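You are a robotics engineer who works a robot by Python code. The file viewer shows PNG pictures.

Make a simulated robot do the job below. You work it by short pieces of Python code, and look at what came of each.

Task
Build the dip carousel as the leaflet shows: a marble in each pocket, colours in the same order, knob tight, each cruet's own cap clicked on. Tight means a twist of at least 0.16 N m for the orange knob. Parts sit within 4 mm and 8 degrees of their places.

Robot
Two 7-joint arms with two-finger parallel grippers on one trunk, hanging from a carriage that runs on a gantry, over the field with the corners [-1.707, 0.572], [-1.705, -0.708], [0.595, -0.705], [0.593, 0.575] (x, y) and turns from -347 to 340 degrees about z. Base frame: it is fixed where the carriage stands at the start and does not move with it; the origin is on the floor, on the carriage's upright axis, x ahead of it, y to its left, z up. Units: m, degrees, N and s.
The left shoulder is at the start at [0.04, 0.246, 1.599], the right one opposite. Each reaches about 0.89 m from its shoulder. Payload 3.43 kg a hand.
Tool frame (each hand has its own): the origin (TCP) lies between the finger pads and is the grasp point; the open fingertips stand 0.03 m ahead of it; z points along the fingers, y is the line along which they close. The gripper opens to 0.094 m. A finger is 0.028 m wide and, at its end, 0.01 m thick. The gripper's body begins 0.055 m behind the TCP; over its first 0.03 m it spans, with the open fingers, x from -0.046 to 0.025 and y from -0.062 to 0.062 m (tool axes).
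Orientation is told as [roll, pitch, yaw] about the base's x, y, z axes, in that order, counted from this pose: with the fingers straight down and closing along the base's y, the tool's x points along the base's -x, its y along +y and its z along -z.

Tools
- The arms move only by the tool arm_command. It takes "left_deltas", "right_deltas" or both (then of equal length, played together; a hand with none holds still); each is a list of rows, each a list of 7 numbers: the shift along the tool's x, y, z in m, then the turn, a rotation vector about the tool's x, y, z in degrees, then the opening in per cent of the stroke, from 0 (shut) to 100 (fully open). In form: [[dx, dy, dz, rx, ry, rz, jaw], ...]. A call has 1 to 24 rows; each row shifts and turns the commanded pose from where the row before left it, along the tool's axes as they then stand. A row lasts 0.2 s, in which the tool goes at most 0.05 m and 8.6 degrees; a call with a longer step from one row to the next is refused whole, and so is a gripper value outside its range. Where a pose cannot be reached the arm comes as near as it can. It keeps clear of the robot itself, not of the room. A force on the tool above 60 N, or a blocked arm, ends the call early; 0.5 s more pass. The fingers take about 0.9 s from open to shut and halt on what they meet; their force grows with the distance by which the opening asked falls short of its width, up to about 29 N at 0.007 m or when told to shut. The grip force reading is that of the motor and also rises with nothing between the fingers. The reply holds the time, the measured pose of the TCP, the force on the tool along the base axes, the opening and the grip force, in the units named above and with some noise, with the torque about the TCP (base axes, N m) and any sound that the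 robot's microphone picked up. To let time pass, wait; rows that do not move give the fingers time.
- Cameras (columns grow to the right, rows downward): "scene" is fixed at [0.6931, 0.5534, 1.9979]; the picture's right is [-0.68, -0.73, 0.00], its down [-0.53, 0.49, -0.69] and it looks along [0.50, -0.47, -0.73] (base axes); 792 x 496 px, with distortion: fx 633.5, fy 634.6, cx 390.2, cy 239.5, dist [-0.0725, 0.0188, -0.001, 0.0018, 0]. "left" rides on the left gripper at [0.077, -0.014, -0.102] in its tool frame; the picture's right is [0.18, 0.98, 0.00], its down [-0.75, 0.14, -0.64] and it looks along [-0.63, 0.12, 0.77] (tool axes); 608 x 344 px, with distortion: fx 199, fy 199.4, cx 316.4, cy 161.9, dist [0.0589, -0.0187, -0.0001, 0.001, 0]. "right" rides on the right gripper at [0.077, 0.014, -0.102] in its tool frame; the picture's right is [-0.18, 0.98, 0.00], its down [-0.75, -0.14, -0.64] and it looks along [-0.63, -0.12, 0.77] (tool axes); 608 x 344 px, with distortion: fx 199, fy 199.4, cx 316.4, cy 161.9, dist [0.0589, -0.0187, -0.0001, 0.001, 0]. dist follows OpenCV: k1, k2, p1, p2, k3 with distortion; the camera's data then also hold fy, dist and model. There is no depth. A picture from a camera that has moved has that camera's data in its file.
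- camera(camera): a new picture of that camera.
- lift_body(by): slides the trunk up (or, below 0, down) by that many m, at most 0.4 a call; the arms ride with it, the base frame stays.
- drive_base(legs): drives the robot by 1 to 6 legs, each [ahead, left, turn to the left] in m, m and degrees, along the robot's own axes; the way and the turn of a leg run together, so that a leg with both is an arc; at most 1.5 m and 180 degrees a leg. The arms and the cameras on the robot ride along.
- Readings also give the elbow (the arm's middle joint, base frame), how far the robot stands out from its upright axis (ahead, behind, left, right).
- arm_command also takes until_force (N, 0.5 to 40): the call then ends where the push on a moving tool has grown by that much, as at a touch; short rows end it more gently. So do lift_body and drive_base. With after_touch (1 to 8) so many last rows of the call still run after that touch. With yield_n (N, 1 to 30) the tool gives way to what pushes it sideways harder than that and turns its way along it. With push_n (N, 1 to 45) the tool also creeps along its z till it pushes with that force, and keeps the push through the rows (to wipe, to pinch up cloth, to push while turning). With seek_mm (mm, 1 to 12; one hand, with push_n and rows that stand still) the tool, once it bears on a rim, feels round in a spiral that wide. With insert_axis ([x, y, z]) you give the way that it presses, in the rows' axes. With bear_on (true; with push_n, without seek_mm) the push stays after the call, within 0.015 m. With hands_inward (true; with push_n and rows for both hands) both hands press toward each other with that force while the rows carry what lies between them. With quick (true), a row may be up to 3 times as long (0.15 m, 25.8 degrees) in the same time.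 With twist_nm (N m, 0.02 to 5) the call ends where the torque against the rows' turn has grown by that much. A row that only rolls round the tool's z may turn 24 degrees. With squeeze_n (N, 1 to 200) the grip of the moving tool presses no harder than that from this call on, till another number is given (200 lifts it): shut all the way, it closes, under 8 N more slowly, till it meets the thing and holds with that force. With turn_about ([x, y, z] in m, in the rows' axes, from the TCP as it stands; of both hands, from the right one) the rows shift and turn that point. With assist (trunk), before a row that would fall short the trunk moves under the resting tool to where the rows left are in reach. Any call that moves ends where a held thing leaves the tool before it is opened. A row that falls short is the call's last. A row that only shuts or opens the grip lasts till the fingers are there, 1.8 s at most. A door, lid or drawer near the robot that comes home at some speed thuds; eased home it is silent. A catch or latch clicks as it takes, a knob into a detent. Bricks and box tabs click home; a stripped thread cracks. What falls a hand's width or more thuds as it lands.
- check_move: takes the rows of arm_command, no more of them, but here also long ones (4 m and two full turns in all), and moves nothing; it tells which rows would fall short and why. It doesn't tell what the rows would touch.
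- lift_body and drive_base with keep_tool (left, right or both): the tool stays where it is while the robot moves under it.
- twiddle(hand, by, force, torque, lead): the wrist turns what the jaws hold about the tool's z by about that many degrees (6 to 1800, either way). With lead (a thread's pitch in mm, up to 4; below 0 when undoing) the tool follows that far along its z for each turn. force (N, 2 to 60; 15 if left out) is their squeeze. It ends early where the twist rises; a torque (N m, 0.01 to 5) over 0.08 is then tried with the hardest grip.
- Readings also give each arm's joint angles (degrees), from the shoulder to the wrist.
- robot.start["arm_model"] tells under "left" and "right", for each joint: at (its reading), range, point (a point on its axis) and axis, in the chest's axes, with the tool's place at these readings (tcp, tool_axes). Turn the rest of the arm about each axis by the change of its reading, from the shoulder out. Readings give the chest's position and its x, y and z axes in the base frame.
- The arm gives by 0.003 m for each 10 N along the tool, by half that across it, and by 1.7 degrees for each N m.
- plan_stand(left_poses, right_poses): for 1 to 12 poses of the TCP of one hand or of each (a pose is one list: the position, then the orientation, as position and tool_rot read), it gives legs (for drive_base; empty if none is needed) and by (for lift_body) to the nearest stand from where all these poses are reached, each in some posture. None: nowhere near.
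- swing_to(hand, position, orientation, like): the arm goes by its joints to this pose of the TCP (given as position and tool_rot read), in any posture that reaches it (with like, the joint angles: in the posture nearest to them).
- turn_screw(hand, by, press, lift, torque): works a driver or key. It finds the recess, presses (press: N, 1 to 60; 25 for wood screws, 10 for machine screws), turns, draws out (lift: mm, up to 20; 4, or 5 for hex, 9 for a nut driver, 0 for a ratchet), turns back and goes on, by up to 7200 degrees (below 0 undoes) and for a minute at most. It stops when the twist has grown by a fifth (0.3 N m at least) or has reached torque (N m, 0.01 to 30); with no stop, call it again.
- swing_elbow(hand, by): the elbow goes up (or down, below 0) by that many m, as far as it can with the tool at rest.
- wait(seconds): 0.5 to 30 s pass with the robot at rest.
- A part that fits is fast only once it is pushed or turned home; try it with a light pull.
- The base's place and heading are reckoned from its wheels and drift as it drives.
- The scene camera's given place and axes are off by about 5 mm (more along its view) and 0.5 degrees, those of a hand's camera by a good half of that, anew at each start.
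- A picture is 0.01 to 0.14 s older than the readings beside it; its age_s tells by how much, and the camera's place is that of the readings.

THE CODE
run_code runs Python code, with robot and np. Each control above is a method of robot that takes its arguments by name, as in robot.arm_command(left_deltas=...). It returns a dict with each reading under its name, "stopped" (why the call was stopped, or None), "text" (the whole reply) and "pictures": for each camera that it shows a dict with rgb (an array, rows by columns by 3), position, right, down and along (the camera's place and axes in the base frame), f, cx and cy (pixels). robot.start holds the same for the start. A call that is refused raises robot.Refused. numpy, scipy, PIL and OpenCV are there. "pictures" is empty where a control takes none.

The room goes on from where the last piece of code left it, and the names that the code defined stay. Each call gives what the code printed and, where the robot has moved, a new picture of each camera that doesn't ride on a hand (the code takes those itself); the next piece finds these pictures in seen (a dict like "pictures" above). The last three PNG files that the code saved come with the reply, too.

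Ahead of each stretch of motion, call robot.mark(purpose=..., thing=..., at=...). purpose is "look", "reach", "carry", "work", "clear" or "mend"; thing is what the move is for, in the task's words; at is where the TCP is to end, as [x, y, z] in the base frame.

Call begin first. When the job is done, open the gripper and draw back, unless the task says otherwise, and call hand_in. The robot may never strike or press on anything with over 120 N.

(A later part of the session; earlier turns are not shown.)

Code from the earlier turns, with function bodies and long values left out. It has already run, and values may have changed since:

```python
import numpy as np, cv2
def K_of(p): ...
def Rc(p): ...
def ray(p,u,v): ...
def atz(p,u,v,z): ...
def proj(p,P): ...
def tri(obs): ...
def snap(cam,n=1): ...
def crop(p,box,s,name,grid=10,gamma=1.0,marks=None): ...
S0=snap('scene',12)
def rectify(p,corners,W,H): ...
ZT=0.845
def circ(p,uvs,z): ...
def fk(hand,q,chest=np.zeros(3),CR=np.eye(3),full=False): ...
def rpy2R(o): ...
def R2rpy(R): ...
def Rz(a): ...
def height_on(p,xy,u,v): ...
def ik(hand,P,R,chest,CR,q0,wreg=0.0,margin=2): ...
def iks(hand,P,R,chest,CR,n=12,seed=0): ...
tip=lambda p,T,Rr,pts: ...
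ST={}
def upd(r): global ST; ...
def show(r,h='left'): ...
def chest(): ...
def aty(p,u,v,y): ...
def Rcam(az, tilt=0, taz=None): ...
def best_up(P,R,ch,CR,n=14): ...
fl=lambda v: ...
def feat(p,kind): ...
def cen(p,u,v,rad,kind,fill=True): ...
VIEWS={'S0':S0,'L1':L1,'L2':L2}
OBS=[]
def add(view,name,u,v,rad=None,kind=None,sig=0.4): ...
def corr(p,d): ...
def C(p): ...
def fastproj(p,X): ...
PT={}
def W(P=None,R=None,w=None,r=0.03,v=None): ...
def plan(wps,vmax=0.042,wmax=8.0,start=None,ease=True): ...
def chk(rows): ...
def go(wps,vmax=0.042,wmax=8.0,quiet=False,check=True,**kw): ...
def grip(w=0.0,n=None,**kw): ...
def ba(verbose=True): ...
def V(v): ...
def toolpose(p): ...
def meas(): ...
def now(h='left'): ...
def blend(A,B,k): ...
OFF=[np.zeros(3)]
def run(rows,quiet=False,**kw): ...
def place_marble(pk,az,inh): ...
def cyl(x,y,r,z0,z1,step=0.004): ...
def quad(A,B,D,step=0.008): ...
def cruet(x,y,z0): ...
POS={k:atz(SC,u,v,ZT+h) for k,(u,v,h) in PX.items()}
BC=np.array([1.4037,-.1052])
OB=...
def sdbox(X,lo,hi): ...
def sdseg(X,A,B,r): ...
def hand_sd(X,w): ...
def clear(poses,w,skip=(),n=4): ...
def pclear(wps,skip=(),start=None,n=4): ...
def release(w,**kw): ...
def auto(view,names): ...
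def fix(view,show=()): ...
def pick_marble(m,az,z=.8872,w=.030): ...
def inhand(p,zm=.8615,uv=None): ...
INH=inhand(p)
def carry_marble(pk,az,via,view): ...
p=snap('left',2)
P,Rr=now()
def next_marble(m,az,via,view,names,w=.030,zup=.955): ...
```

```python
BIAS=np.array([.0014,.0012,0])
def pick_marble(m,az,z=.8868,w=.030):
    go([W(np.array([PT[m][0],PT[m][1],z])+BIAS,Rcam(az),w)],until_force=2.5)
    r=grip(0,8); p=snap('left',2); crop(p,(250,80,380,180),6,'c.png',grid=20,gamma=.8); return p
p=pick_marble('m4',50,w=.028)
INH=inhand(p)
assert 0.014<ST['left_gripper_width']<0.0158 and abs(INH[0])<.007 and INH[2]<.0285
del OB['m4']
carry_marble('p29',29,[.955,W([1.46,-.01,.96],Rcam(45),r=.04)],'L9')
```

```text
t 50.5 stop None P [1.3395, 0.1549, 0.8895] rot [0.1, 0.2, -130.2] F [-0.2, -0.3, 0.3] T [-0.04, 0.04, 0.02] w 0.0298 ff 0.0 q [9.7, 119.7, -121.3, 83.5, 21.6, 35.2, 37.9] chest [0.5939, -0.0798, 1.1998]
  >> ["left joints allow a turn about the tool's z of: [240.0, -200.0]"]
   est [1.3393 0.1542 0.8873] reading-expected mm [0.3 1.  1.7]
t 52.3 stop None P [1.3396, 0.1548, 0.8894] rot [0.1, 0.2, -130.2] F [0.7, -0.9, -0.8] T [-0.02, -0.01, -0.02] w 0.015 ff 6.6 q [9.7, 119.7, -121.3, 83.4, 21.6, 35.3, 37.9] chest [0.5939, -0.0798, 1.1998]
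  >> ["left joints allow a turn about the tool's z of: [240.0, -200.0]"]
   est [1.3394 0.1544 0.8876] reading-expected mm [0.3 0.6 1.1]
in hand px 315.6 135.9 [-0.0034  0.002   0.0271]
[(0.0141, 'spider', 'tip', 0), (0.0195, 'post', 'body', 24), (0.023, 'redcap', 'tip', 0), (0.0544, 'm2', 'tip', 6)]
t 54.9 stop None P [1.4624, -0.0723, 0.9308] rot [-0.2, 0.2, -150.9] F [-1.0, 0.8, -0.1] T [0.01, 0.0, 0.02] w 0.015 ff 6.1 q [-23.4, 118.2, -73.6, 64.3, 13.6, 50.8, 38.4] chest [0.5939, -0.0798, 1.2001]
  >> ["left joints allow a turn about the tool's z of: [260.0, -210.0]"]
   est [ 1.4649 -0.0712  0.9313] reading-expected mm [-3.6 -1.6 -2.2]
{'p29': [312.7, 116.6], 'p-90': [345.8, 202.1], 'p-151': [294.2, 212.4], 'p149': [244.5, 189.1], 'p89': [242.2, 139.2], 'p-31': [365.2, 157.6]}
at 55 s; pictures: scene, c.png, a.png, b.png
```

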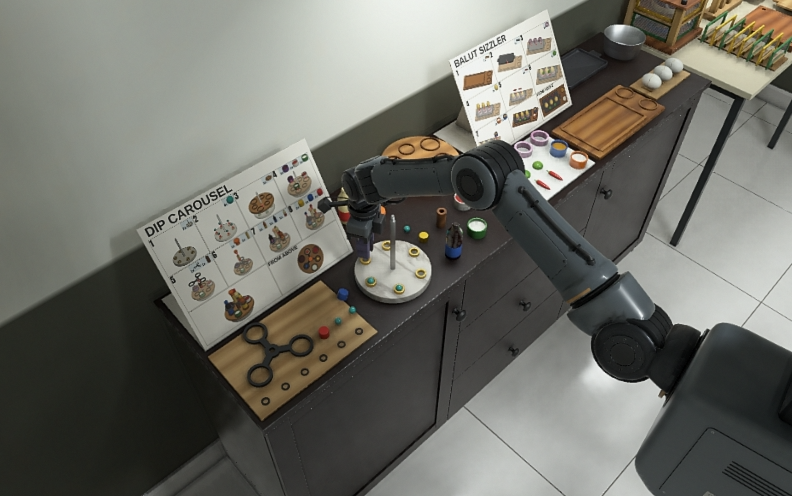

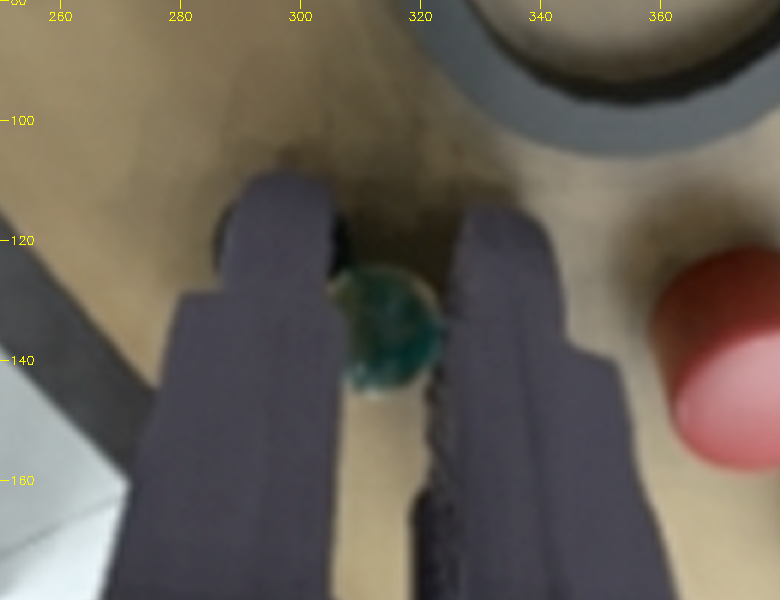

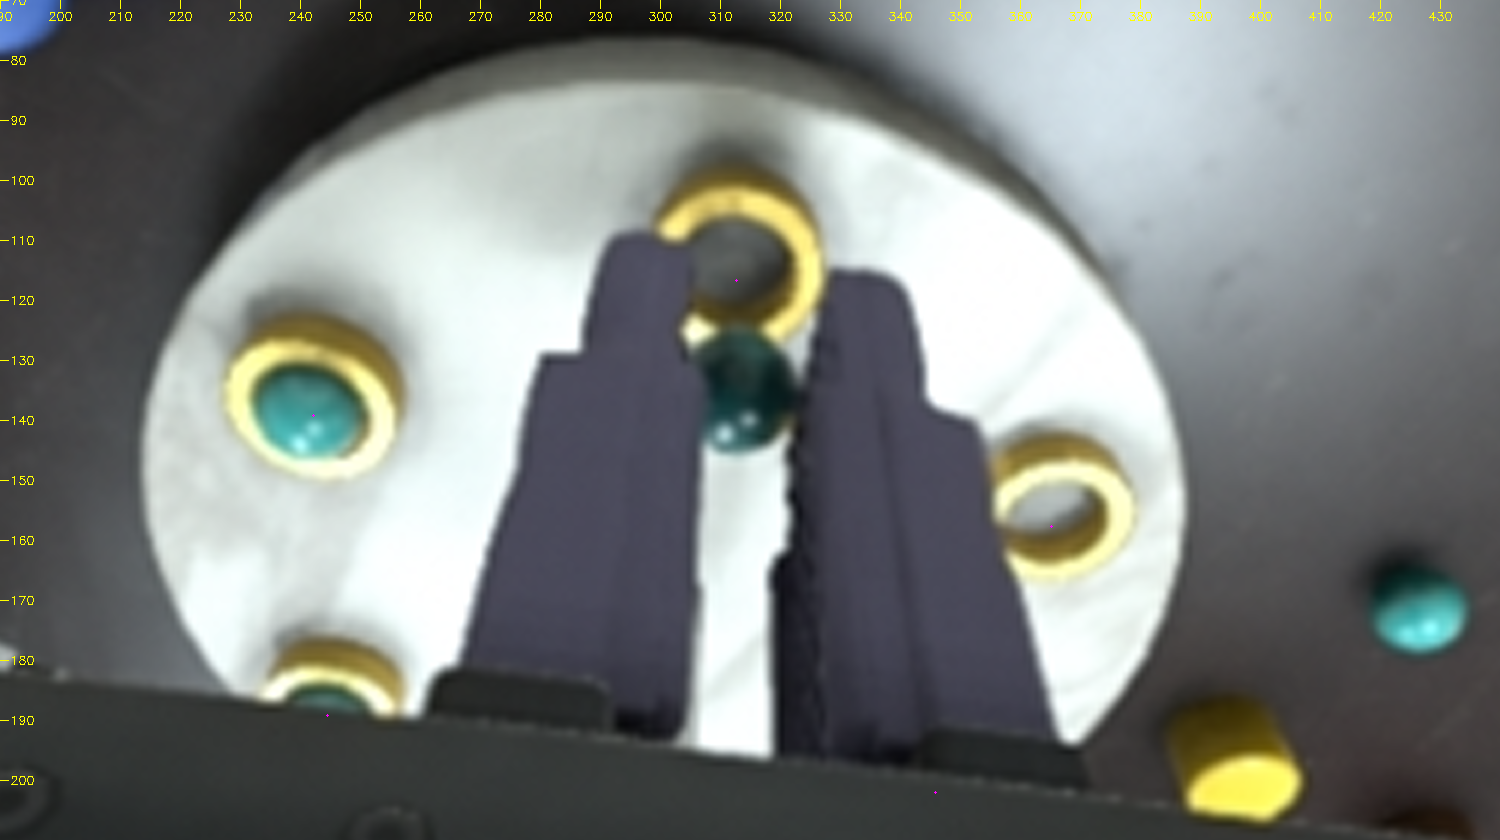

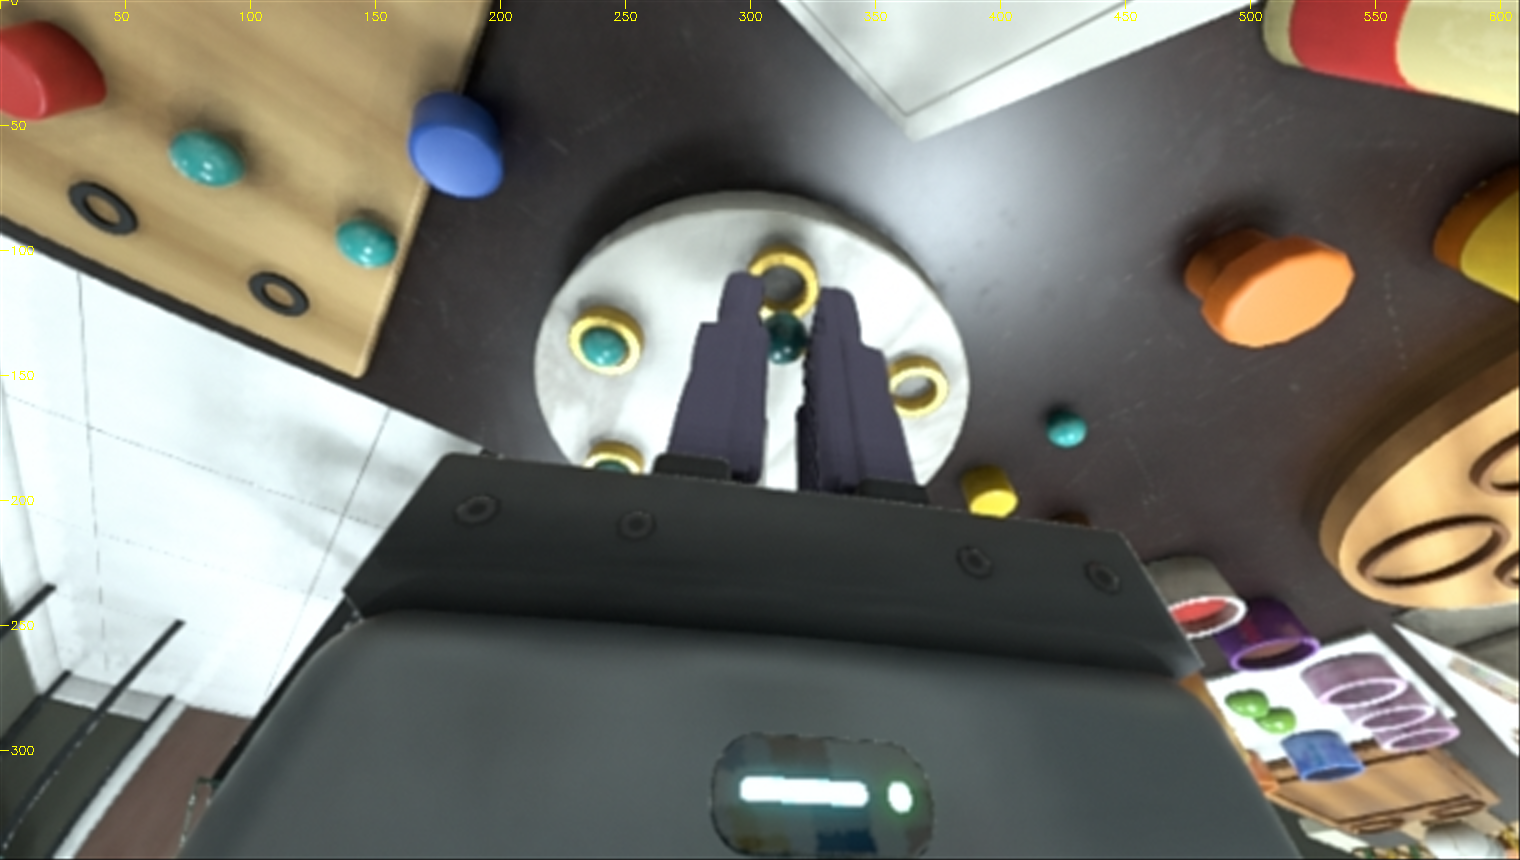

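```python
for n,u,v in [('p29',312.2,114.9),('p89',241.8,137.9),('p-31',364.7,156.4),('m6',426.5,171.3),('yelcap',397,201.3)]: add('L9',n,u,v)
auto('L9',['m2','m3','o5','o6'])
add('L9','knob',514.5,118,sig=.8);add('L9','purple',509.5,261,sig=.8);add('L9','plA',573.5,221.5,sig=1);add('L9','bluecap',183.5,64,sig=.8)
add('L9','leafR',366,56.5,sig=.7);add('S0','leafR',353,250.5);add('L7','leafR',409.8,152,sig=.7)
fix('L9',['p29','m6','knob','plA','leafR','yelcap','purple'])
INH=inhand(None,uv=(313.5,134.7),zm=meas()[0][2]-.0008-.0271)
def place_marble(pk,az,inh):
    R1=Rcam(az); t=PT[pk]-R1@np.array([inh[0],0,0])+BIAS
    r=go([W([t[0],t[1],.918],R1,r=0.005),W([t[0],t[1],.9088])],until_force=3)
    p=snap('left',2); crop(p,(250,80,380,180),6,'c.png',grid=20,gamma=.8)
place_marble('p29',29,INH)
```

```text
L9 m2 82.45 63.44 12.2 moved 3.2
L9 m3 146.49 97.34 10.17 moved 3.0
L9 o5 41.22 82.93 11.39 moved 2.5
L9 o6 111.35 117.3 9.88 moved 2.1
hand [ 1.8502 -0.7805  2.8699] [ 0.1044 -0.0024 -0.1177] scene [-4.5091 -1.0815  5.6595] [ 0.3243  0.1396 -0.1016] g [ 0.0004 -0.0002] rms 0.5088483103245289
p29 [ 1.4633 -0.0718  0.8747] [('S0', (0.2, 0.2)), ('L7', (-0.2, -0.3)), ('L8', (0.2, 0.2)), ('L9', (0.1, -0.1))]
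m6 [ 1.4836 -0.2256  0.8551] [('S0', (-0.4, -0.2)), ('L8', (-0.4, -0.4)), ('L9', (0.1, 0.2))]
knob [ 1.5663 -0.2061  0.8719] [('L8', (0.4, -0.5)), ('S0', (0.1, -0.4)), ('L9', (-0.4, 0.1))]
plA [ 1.5575 -0.4141  0.8744] [('L2', (-0.7, -0.2)), ('S0', (-0.5, -0.3)), ('L9', (-0.1, -2.0))]
leafR [ 1.5201 -0.0812  0.8499] [('L9', (0.1, 0.1)), ('S0', (-0.0, 0.3)), ('L7', (0.2, 0.2))]
yelcap [ 1.4332 -0.235   0.863 ] [('L2', (0.1, -0.2)), ('S0', (-0.1, -0.0)), ('L9', (0.1, 0.2))]
purple [ 1.4612 -0.4859  0.8718] [('L5', (0.0, 0.5)), ('S0', (0.3, 0.0)), ('L2', (0.2, -0.4)), ('L9', (-0.3, 0.3))]
tool [ 1.4648 -0.0727  0.9295] [  -0.18    0.11 -150.81] minus reading mm [ 2.4 -0.4 -1.3]
in hand px 313.5 134.7 [-0.0026  0.0003  0.0271]
t 56.5 stop stopped in row 1 (left hand): the force on the tool changed by as much as was asked; the commanded pose now lies on the row's line, as far along as the tool got P [1.4678, -0.0691, 0.9103] rot [-0.1, 0.2, -150.9] F [-1.7, 0.0, 3.5] T [-0.01, -0.01, -0.03] w 0.015 ff 6.3 q [-24.9, 115.1, -71.8, 61.7, 12.8, 50.4, 37.6] chest [0.594, -0.0798, 1.2001]
  >> ["left joints allow a turn about the tool's z of: [250.0, -210.0]", "stopped in row 1 (left hand): the force on the tool changed by as much as was asked; the commanded pose now lies on the row's line, as far along as the tool got"]
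   est [ 1.4678 -0.0691  0.9093] reading-expected mm [0.8 0.2 0.5]
at 56 s; pictures: scene, c.png
```

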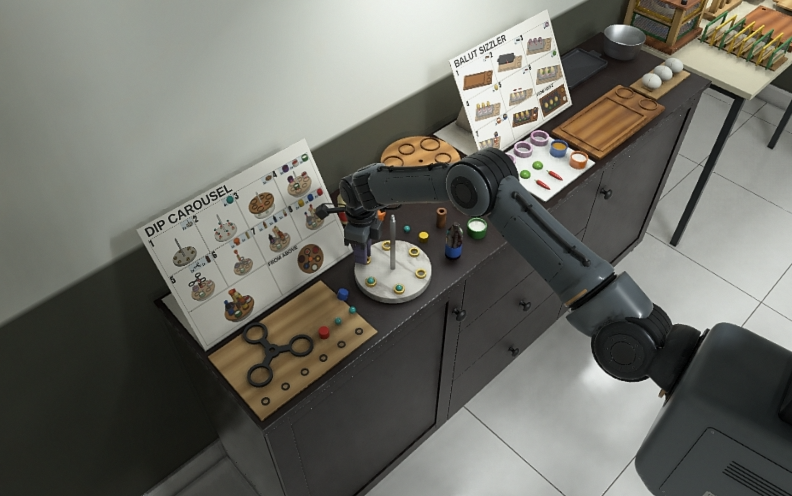

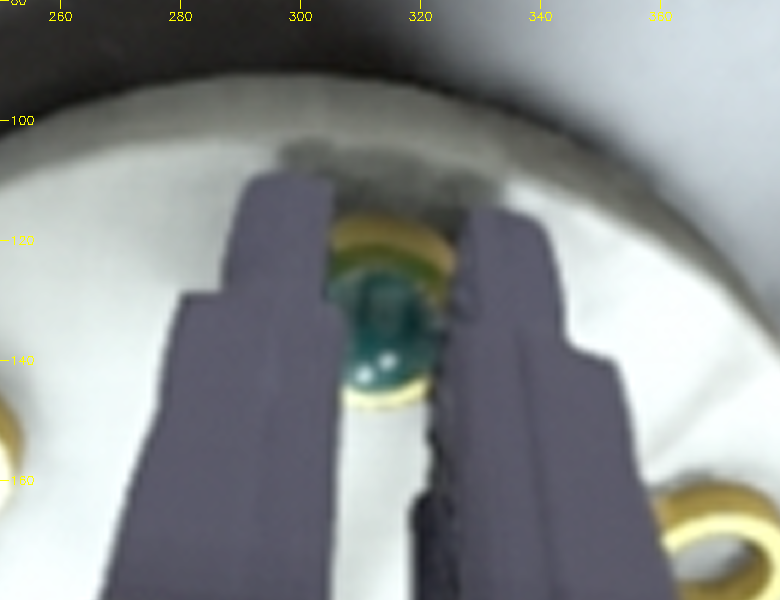

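```python
for az in range(-60,61,15): print(az,clear([(np.r_[PT['m2'][:2],.887],Rcam(az))],.030,skip=['m2'],n=2))
next_marble('m2',45,[W([1.455,-.01,.96],Rcam(35),.03,r=.04)],'L10',['m2','m3','o5','o6','p89','p29'])
```

```text
-60 [(0.0115, 'redcap', 'finger', 0), (0.0139, 'm3', 'finger', 0)]
-45 [(0.0063, 'redcap', 'finger', 0), (0.0078, 'm3', 'finger', 0)]
-30 [(0.0028, 'redcap', 'tip', 0), (0.005, 'm3', 'finger', 0)]
-15 [(0.0024, 'redcap', 'tip', 0), (0.0052, 'm3', 'finger', 0)]
0 [(0.004, 'redcap', 'finger', 0), (0.0057, 'm3', 'finger', 0)]
15 [(0.004, 'redcap', 'finger', 0), (0.0051, 'm3', 'finger', 0)]
30 [(0.0015, 'redcap', 'tip', 0), (0.005, 'm3', 'finger', 0)]
45 [(0.0038, 'redcap', 'tip', 0), (0.008, 'm3', 'finger', 0)]
60 [(0.0082, 'redcap', 'finger', 0), (0.014, 'm3', 'finger', 0)]
[(0.0189, 'redcap', 'tip', 20), (0.0205, 'm2', 'tip', 20), (0.0214, 'm3', 'tip', 20), (0.0218, 'post', 'body', 0)]
t 59.2 stop None P [1.3772, 0.0841, 0.923] rot [0.1, -0.1, -135.5] F [-0.5, 0.3, 0.1] T [0.0, 0.04, -0.01] w 0.03 ff 0.0 q [-1.2, 122.8, -105.4, 82.4, 18.7, 40.2, 39.2] chest [0.594, -0.081, 1.199]
  >> ["left joints allow a turn about the tool's z of: [240.0, -190.0]"]
   est [1.3786 0.0836 0.9216] reading-expected mm [-2.1  0.7  0.5]
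{'m2': [315.6, 111.9], 'm3': [341.5, 144.4], 'o5': [252.1, 109.4], 'o6': [288.4, 146.8], 'p89': [399.8, 189.7], 'p29': [467.4, 186.7]}
at 59 s; pictures: scene, b.png
```

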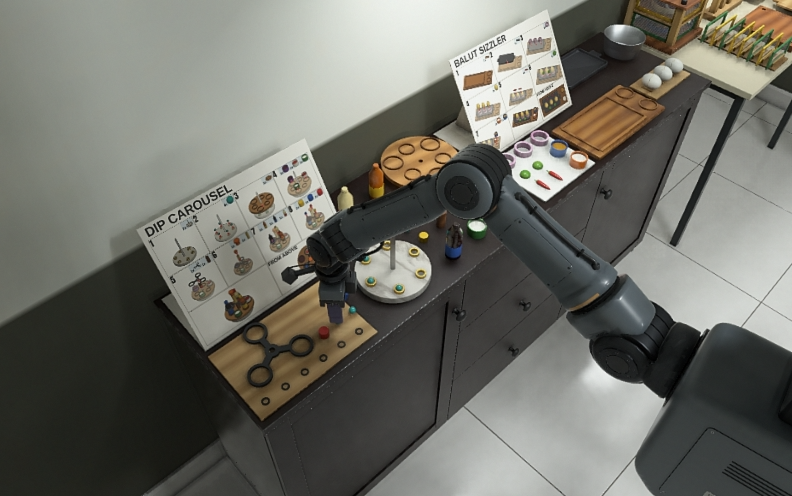

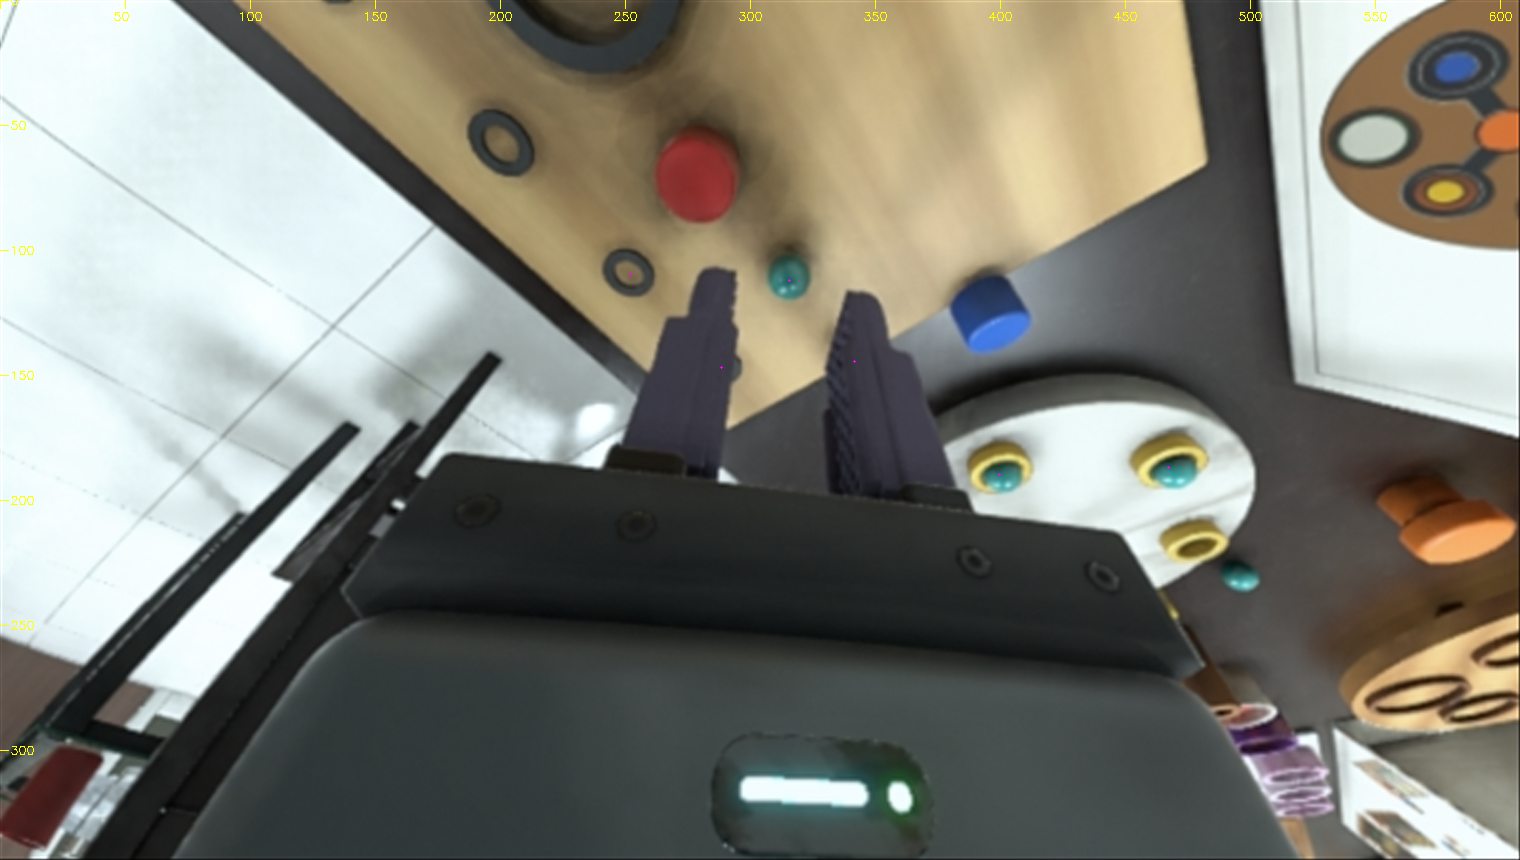

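```python
auto('L10',['m2','o5']);add('L10','m6',496,230.4);add('L10','p-31',478,218.3);add('L10','bluecap',398,131.5,sig=.8);add('L10','plA',566.5,277.5,sig=1);add('L10','knob',584,216.3,sig=.8);add('L10','leafR',517.7,153.5,sig=.7)
fix('L10',['m2'])
p=pick_marble('m2',56)
INH=inhand(p)
assert 0.014<ST['left_gripper_width']<0.0158 and abs(INH[0])<.007 and INH[2]<.0285
del OB['m2']
def arc(r,a,z): return [BC[0]+r*np.cos(np.radians(a)),BC[1]+r*np.sin(np.radians(a)),z]
carry_marble('p-31',-31,[.955,W(arc(.10,45,.96),Rcam(30),r=.04),W(arc(.085,5,.96),Rcam(0),r=.03)],'L11')
```

```text
L10 m2 315.3 110.96 8.3 moved 1.0
L10 o5 251.41 108.5 10.19 moved 1.1
hand [ 1.9141 -0.8125  2.9935] [ 0.1112  0.0053 -0.1227] scene [-3.6895 -0.7957  5.6601] [ 0.3162  0.1751 -0.1235] g [ 0.0003 -0.0002] rms 0.5296679558677742
m2 [1.3794 0.0834 0.8613] [('S0', (-0.0, -0.1)), ('L1', (0.1, -0.1)), ('L3', (0.1, 0.0)), ('L5', (0.0, 0.1)), ('L6', (0.0, -0.4)), ('L8', (0.0, 0.2)), ('L9', (0.0, 0.1)), ('L10', (-0.0, 0.0))]
tool [1.3787 0.0841 0.9219] [  -0.04   -0.22 -135.25] minus reading mm [ 1.5  0.  -1.1]
t 61.0 stop None P [1.3802, 0.0827, 0.8902] rot [-0.1, -0.3, -124.0] F [0.2, -1.1, 0.0] T [0.02, 0.01, 0.0] w 0.03 ff 0.1 q [2.5, 119.0, -105.5, 80.3, 14.2, 38.7, 48.3] chest [0.5939, -0.081, 1.199]
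  >> ["left joints allow a turn about the tool's z of: [250.0, -180.0]"]
   est [1.3806 0.084  0.8875] reading-expected mm [-0.6 -1.9  2.4]
t 62.6 stop None P [1.3806, 0.0828, 0.89] rot [0.0, 0.1, -124.1] F [0.0, 0.3, 0.2] T [-0.02, 0.02, -0.01] w 0.0149 ff 6.2 q [2.3, 119.1, -105.2, 80.5, 14.0, 38.3, 48.2] chest [0.594, -0.081, 1.199]
  >> ["left joints allow a turn about the tool's z of: [250.0, -180.0]"]
   est [1.3806 0.0837 0.888 ] reading-expected mm [ 0.  -1.2  1.5]
in hand px 315.5 132.9 [-0.0012  0.0016  0.0277]
[(0.0132, 'redcap', 'tip', 0), (0.0167, 'post', 'body', 30), (0.0178, 'm3', 'tip', 0), (0.0518, 'bluecap', 'tip', 0)]
t 66.1 stop None P [1.4624, -0.1389, 0.9326] rot [0.2, -0.1, 149.2] F [-0.2, -0.2, -1.1] T [0.0, 0.03, -0.03] w 0.0149 ff 6.6 q [-42.4, 121.2, -66.6, 59.9, 34.5, 49.2, 0.4] chest [0.5948, -0.0806, 1.2002]
  >> ["left joints allow a turn about the tool's z of: [200.0, -260.0]"]
   est [ 1.4629 -0.1392  0.9319] reading-expected mm [-0.7  0.4 -0.4]
{'p29': [247.1, 138.3], 'p-90': [367.8, 158.1], 'p-151': [348.6, 199.6], 'p149': [296.2, 211.8], 'p89': [248.9, 188.2], 'p-31': [315.8, 116.8]}
at 66 s; pictures: scene, c.png, a.png, b.png
```

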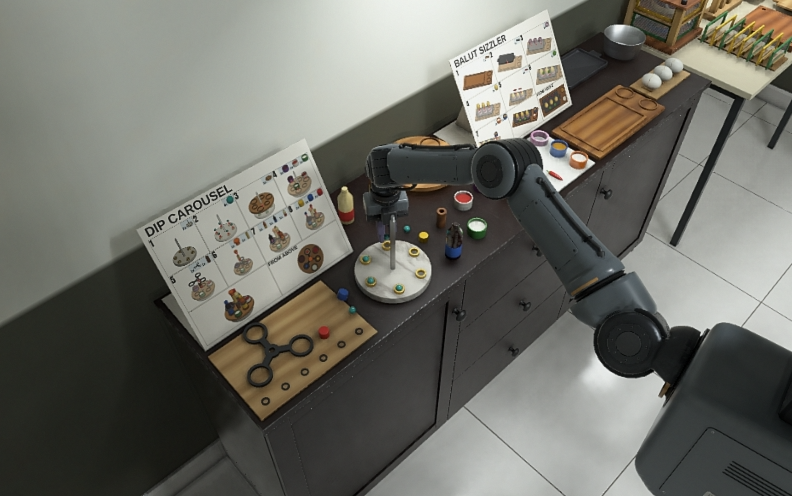

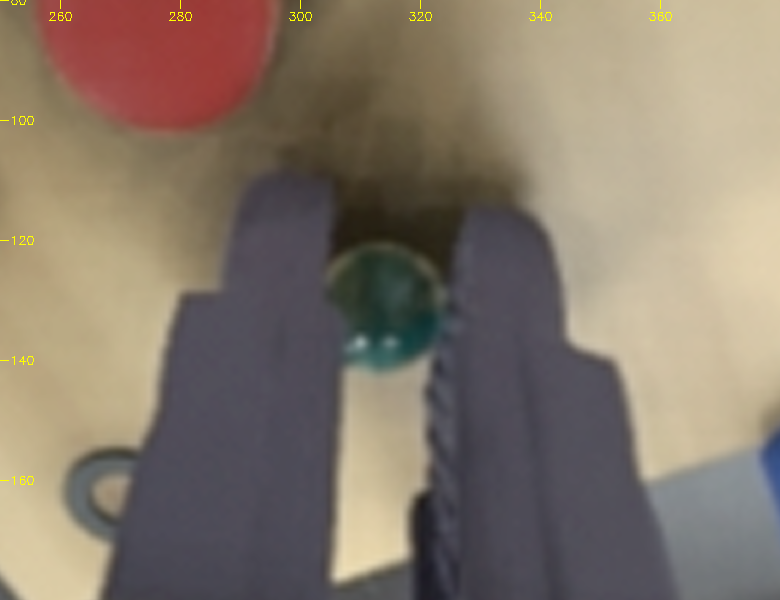

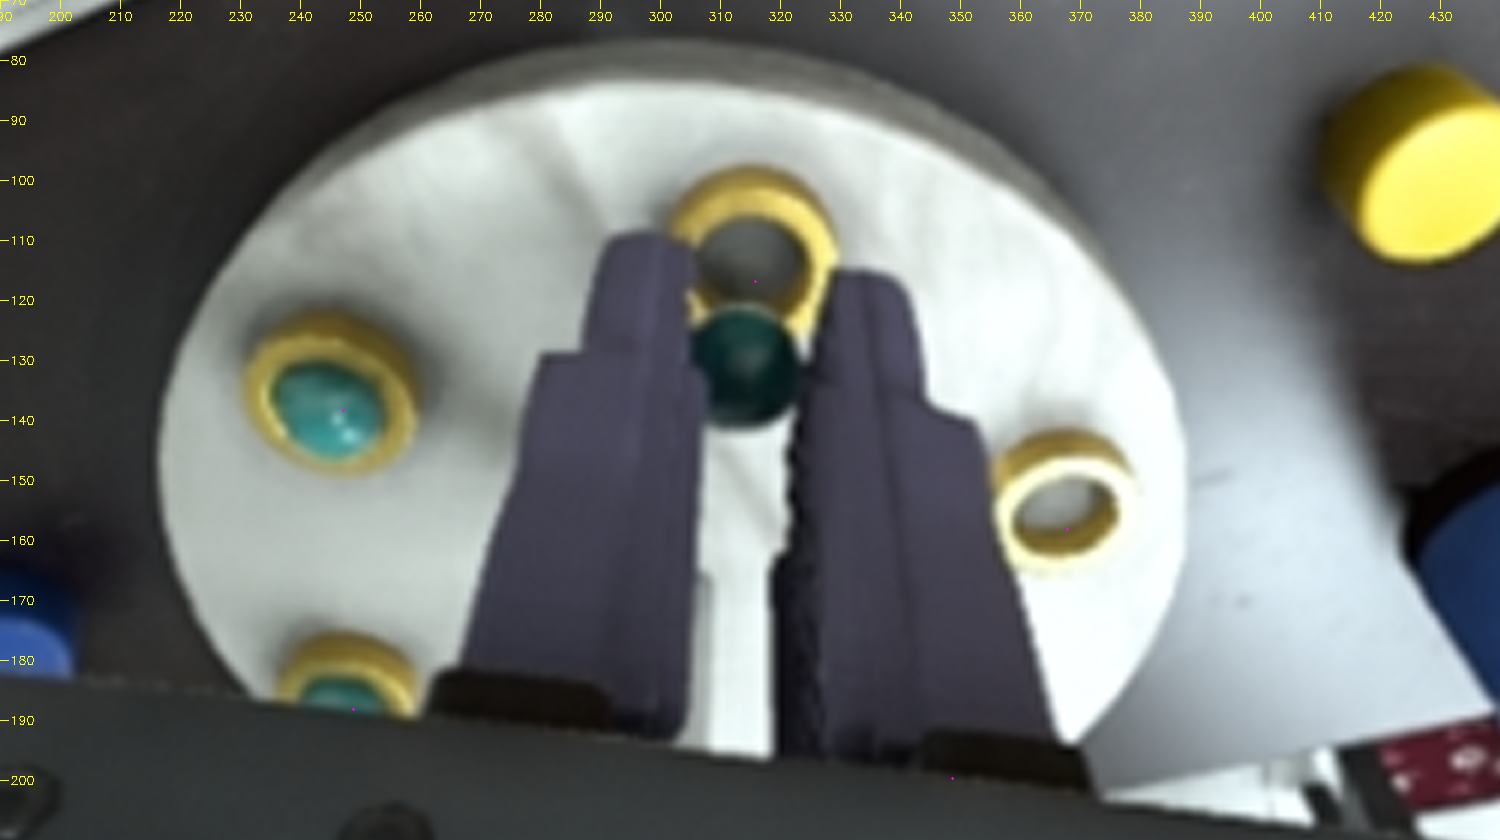

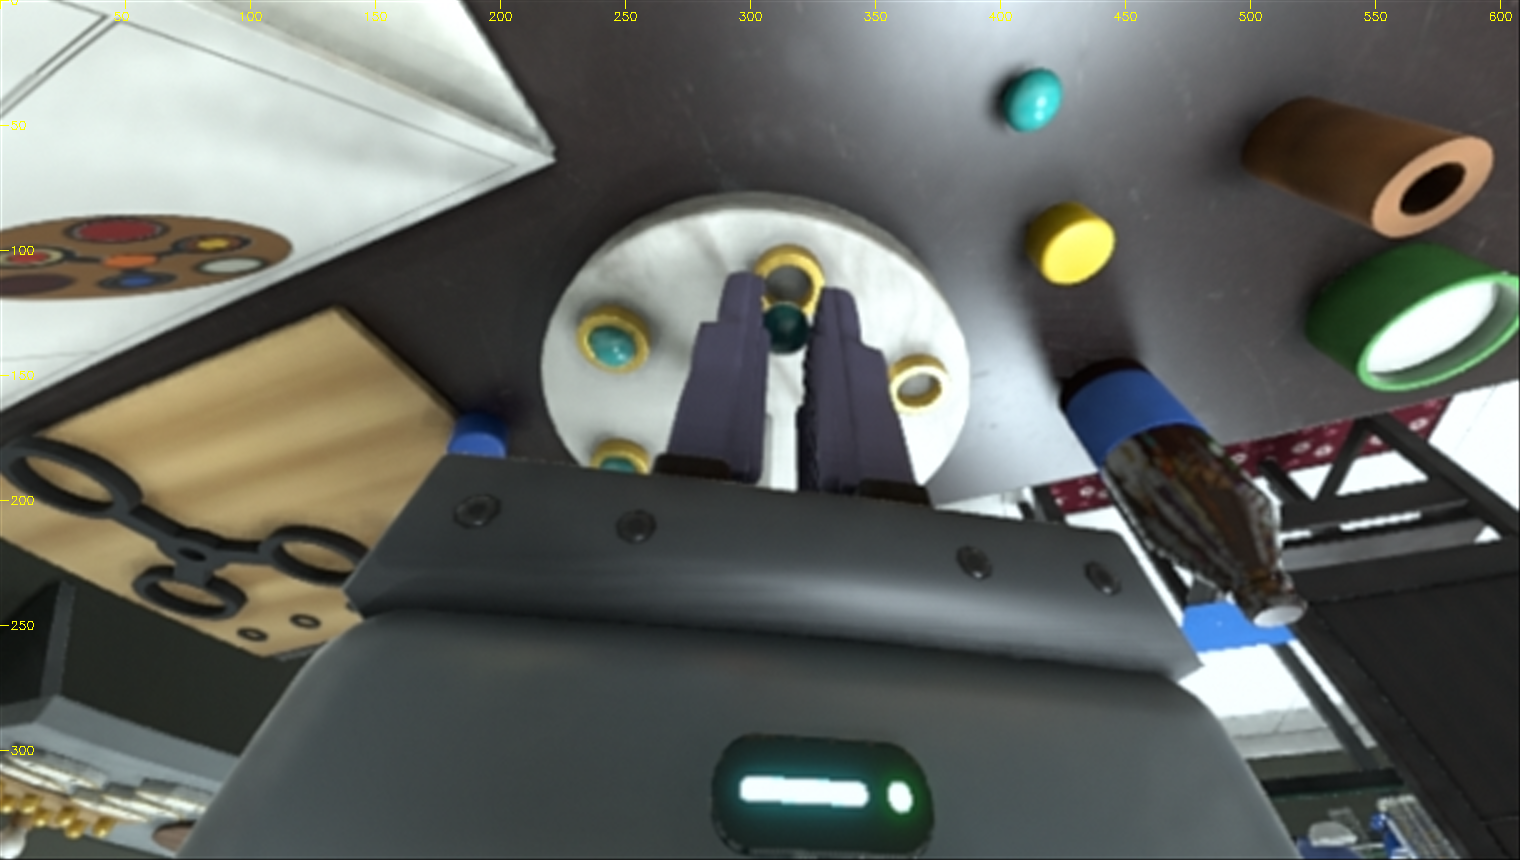

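```python
for n,u,v in [('p29',245,137.3),('p-31',315.4,115.2),('p-90',367.6,155.8),('yelcap',429.5,100.7),('brown',572.7,75),('spider',76.5,222),('o1',101,254),('o3',122,248.7)]: add('L11',n,u,v,sig=.5)
add('L11','m6',412.8,39.8);add('L11','cr_blue',511.5,243.5,sig=.8);add('L11','leafR',222,63,sig=.8)
add('L11','green',577,132,sig=1.2);add('S0','green',476.7,224);add('L1','green',157.5,109.5,sig=1)
fix('L11',['p-31','p-90','m6','brown','cr_blue','green','yelcap'])
INH=inhand(None,uv=(314,131.2),zm=meas()[0][2]-.0008-.0275)
place_marble('p-31',-31,INH)
```

```text
hand [ 1.7384 -0.5145  3.3048] [-0.0233 -0.0715 -0.0712] scene [-2.1187 -1.8242  5.7908] [ 0.3604  0.2463 -0.1001] g [ 0.0002 -0.0003] rms 2.200417197832195
p-31 [ 1.4625 -0.1393  0.8743] [('S0', (-0.1, 0.2)), ('L8', (0.0, 0.2)), ('L9', (0.6, -0.1)), ('L10', (-0.5, 0.1)), ('L11', (-0.3, 0.1))]
p-90 [ 1.404  -0.1724  0.8753] [('L2', (0.2, 0.2)), ('S0', (-0.1, -0.1)), ('L1', (0.1, -0.0)), ('L5', (-0.3, -0.1)), ('L11', (-0.2, 0.1))]
m6 [ 1.4842 -0.2253  0.8543] [('S0', (-0.4, -0.2)), ('L8', (-0.6, -0.3)), ('L9', (0.0, 0.2)), ('L10', (-0.1, 0.2)), ('L11', (-0.1, -0.1))]
brown [ 1.4403 -0.3036  0.8952] [('L2', (-0.4, -0.0)), ('S0', (0.1, -0.2)), ('L1', (0.0, 0.6)), ('L11', (-0.2, -0.1))]
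cr_blue [ 1.3503 -0.252   0.9525] [('L5', (0.1, -0.3)), ('S0', (0.3, -0.4)), ('L2', (-0.1, 1.7)), ('L11', (0.4, 0.8))]
green [ 1.3624 -0.3507  0.872 ] [('L11', (0.1, 0.0)), ('S0', (-0.0, 0.1)), ('L1', (-0.3, 0.7))]
yelcap [ 1.434  -0.2343  0.8623] [('L2', (0.3, -0.1)), ('S0', (-0.3, 0.1)), ('L9', (-0.1, 0.0)), ('L11', (0.3, 0.2))]
tool [ 1.4649 -0.1388  0.9307] [  0.38  -0.17 149.32] minus reading mm [ 2.5  0.1 -1.9]
in hand px 314 131.2 [0.0002 0.0002 0.0275]
t 67.3 stop None P [1.46, -0.1391, 0.9099] rot [-0.2, -0.1, 148.7] F [0.8, -1.1, 0.0] T [0.0, -0.02, -0.01] w 0.0149 ff 6.9 q [-45.9, 120.2, -63.7, 60.3, 33.1, 46.8, -0.9] chest [0.5948, -0.0806, 1.2002]
  >> ["left joints allow a turn about the tool's z of: [190.0, -260.0]"]
   est [ 1.4627 -0.1383  0.9088] reading-expected mm [-3.8 -1.1  0.1]
at 67 s; pictures: scene, c.png
```

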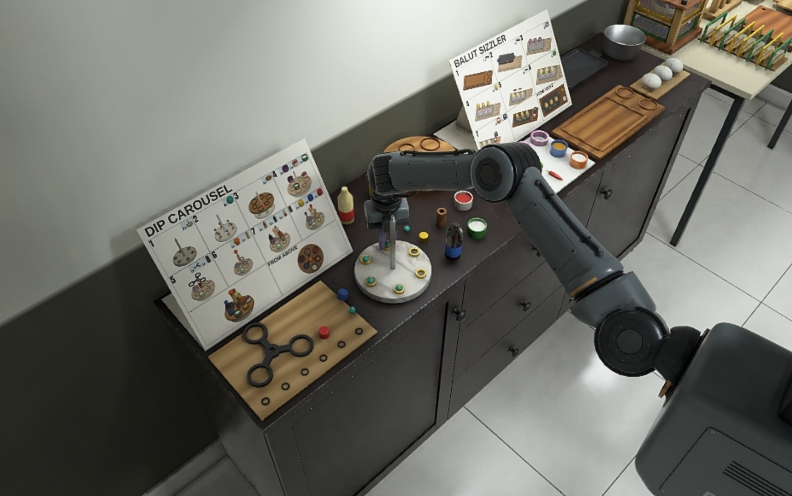

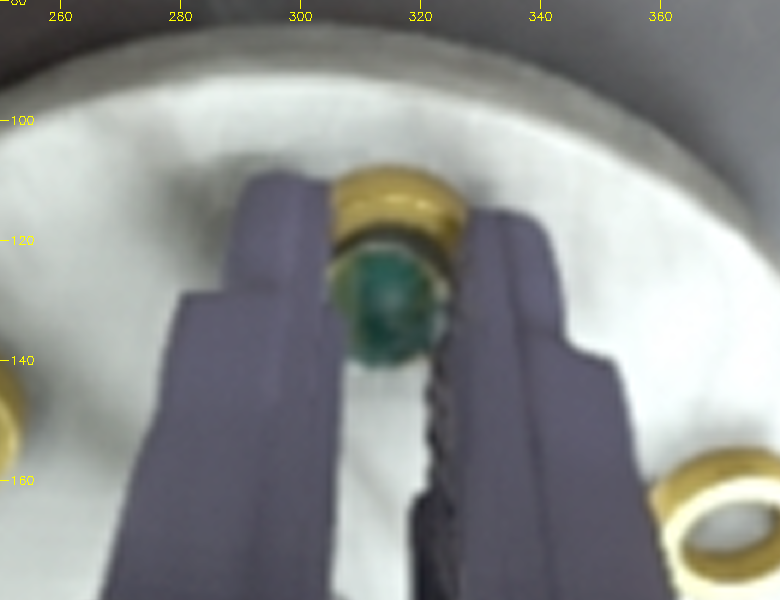

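```python
OBS[:]=[o for o in OBS if not(o[0]=='L11' and o[1]=='o3')]
ba(False)
OFF[0]=np.array([.0015,0.0003,-.0014])
OB['m6']=cyl(*PT['m6'][:2],.008,ZT,.862,.003);OB['yelcap']=cyl(*PT['yelcap'][:2],.012,ZT,.864);OB['knob']=cyl(*PT['knob'][:2],.02,ZT,.875);OB['cr_blue']=cruet(*PT['cr_blue'][:2],ZT);OB['brown']=cyl(*PT['brown'][:2],.0125,ZT,.897)
for az in range(-90,1,15): print(az,clear([(np.r_[PT['m6'][:2],.879],Rcam(az))],.032,skip=['m6'],n=2))
next_marble('m6',-45,[],'L12',['m6','yelcap','brown','p-31','p-90','knob'],w=.032,zup=.945)
```

```text
hand [ 1.8043 -0.8264  3.1934] [ 0.1048 -0.0608 -0.117 ] scene [-1.0961 -1.3992  5.8121] [ 0.337   0.2889 -0.1212] g [ 0.0003 -0.0003] rms 0.5391424641654867
-90 [(0.0059, 'yelcap', 'finger', 0), (0.023, 'base', 'finger', 0)]
-75 [(0.0065, 'yelcap', 'finger', 0), (0.0305, 'base', 'finger', 0)]
-60 [(0.0043, 'yelcap', 'finger', 0), (0.0286, 'knob', 'finger', 0)]
-45 [(0.0053, 'yelcap', 'finger', 0), (0.0281, 'knob', 'finger', 0)]
-30 [(0.0115, 'yelcap', 'finger', 0), (0.0264, 'base', 'finger', 0)]
-15 [(0.0184, 'yelcap', 'finger', 0), (0.0206, 'base', 'finger', 0)]
0 [(0.0174, 'base', 'finger', 0), (0.0232, 'yelcap', 'finger', 0)]
[(0.0157, 'post', 'body', 1), (0.0212, 'yelcap', 'tip', 12), (0.0226, 'm6', 'tip', 12), (0.0352, 'knob', 'tip', 12)]
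t 70.1 stop None P [1.4827, -0.2253, 0.9169] rot [-0.3, 0.1, 135.1] F [-0.6, -0.2, -0.1] T [-0.03, -0.04, 0.0] w 0.0316 ff 0.0 q [-57.8, 119.2, -46.5, 45.6, 31.3, 55.8, -6.6] chest [0.5948, -0.0806, 1.2002]
  >> ["left joints allow a turn about the tool's z of: [180.0, -250.0]"]
   est [ 1.4841 -0.2249  0.9152] reading-expected mm [ 0.2 -0.1  0.4]
{'m6': [314.1, 110.9], 'yelcap': [352.1, 150.6], 'brown': [448.4, 126.1], 'p-31': [255.3, 181.9], 'p-90': [316.1, 201.9], 'knob': [207.9, 33.6]}
at 70 s; pictures: scene, b.png
```

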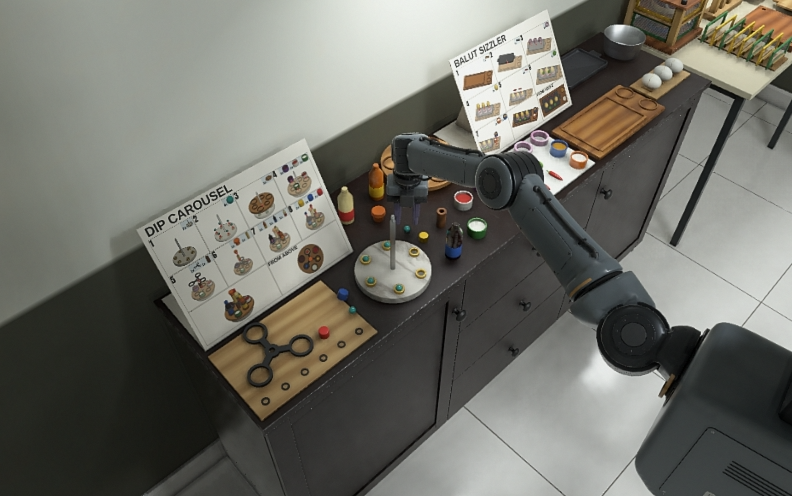

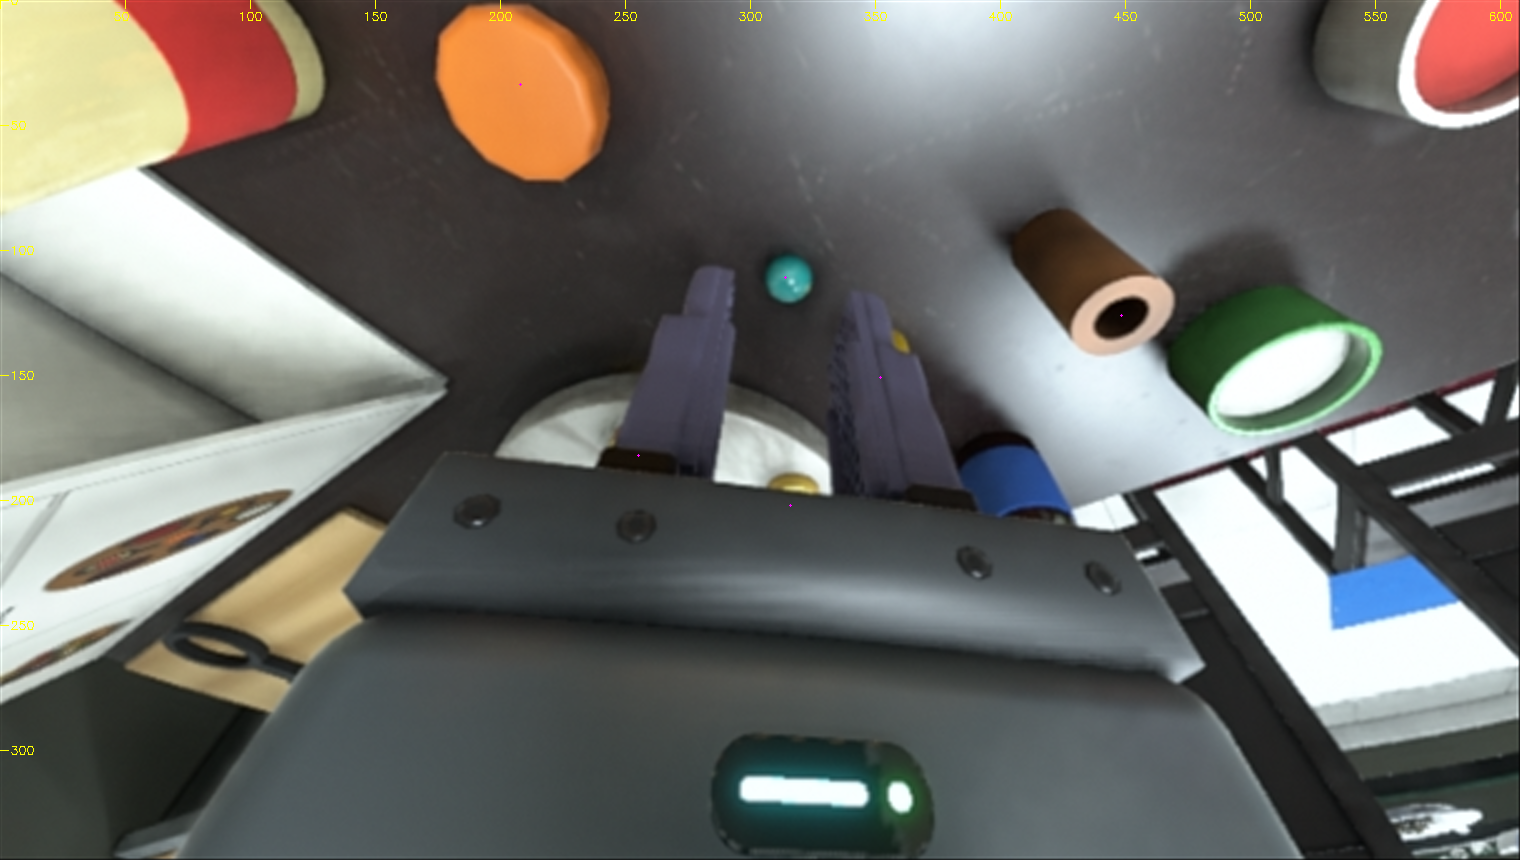

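```python
auto('L12',['m6']);add('L12','brown',448.6,126.8);add('L12','green',518,151.3,sig=1);add('L12','leafR',179,155,sig=.8);add('L12','knob',204.5,37,sig=1)
fix('L12',['m6','knob','brown'])
BIAS=np.array([.0007,.0006,0])
p=pick_marble('m6',-35,z=.8795)
INH=inhand(p,zm=.8545)
assert 0.014<ST['left_gripper_width']<0.0158 and abs(INH[0])<.007 and INH[2]<.0285
del OB['m6']
carry_marble('p-90',-90,[.945,W(arc(.095,-75,.947),Rcam(-72),r=.04)],'L13')
```

```text
L12 m6 315.35 111.08 9.93 moved 1.2
hand [ 1.8476 -0.9174  3.2689] [ 0.1361 -0.0401 -0.1319] scene [-0.5387 -2.9473  5.3989] [ 0.3939  0.3111 -0.1017] g [ 0.0002 -0.0003] rms 0.551201253081566
m6 [ 1.4837 -0.2251  0.8551] [('S0', (-0.2, -0.2)), ('L8', (-0.8, -0.5)), ('L9', (0.0, 0.3)), ('L10', (-0.2, 0.1)), ('L11', (0.1, -0.1)), ('L12', (-0.4, -0.0))]
knob [ 1.5655 -0.2032  0.8738] [('L8', (0.8, 0.0)), ('S0', (-0.2, -0.3)), ('L9', (-0.8, 0.3)), ('L10', (1.5, -1.2)), ('L12', (1.6, 0.0))]
brown [ 1.4403 -0.3027  0.8962] [('L2', (-0.2, 0.0)), ('S0', (-0.1, -0.2)), ('L1', (0.2, 0.6)), ('L11', (-0.3, -0.0)), ('L12', (0.1, -0.0))]
tool [ 1.4838 -0.2245  0.9153] [ -0.35   0.06 135.31] minus reading mm [ 1.1  0.8 -1.6]
t 72.2 stop None P [1.4825, -0.2254, 0.8842] rot [-0.1, 0.0, 144.6] F [0.3, 0.8, -1.1] T [-0.03, 0.01, -0.02] w 0.0295 ff 0.0 q [-61.5, 117.0, -37.2, 45.6, 19.7, 55.5, -6.2] chest [0.5944, -0.08, 1.1996]
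  >> ["left joints allow a turn about the tool's z of: [170.0, -230.0]"]
   est [ 1.4843 -0.2247  0.8805] reading-expected mm [-0.4 -0.6  3.3]
t 73.5 stop None P [1.4815, -0.2255, 0.8848] rot [-0.1, 0.0, 144.6] F [0.5, 0.1, -0.9] T [-0.02, 0.0, -0.05] w 0.0149 ff 6.9 q [-61.3, 117.1, -37.4, 45.7, 19.8, 55.5, -6.2] chest [0.5944, -0.08, 1.1996]
  >> ["left joints allow a turn about the tool's z of: [170.0, -230.0]"]
   est [ 1.4839 -0.2248  0.8814] reading-expected mm [-1.3 -0.5  2.9]
in hand px 315.4 128.3 [0.0015 0.0011 0.0295]
Traceback (most recent call last):
  File "code39", line 7, in <module>
    assert 0.014<ST['left_gripper_width']<0.0158 and abs(INH[0])<.007 and INH[2]<.0285
           ^^^^^^^^^^^^^^^^^^^^^^^^^^^^^^^^^^^^^^^^^^^^^^^^^^^^^^^^^^^^^^^^^^^^^^^^^^^
AssertionError
at 74 s; pictures: scene, c.png
```

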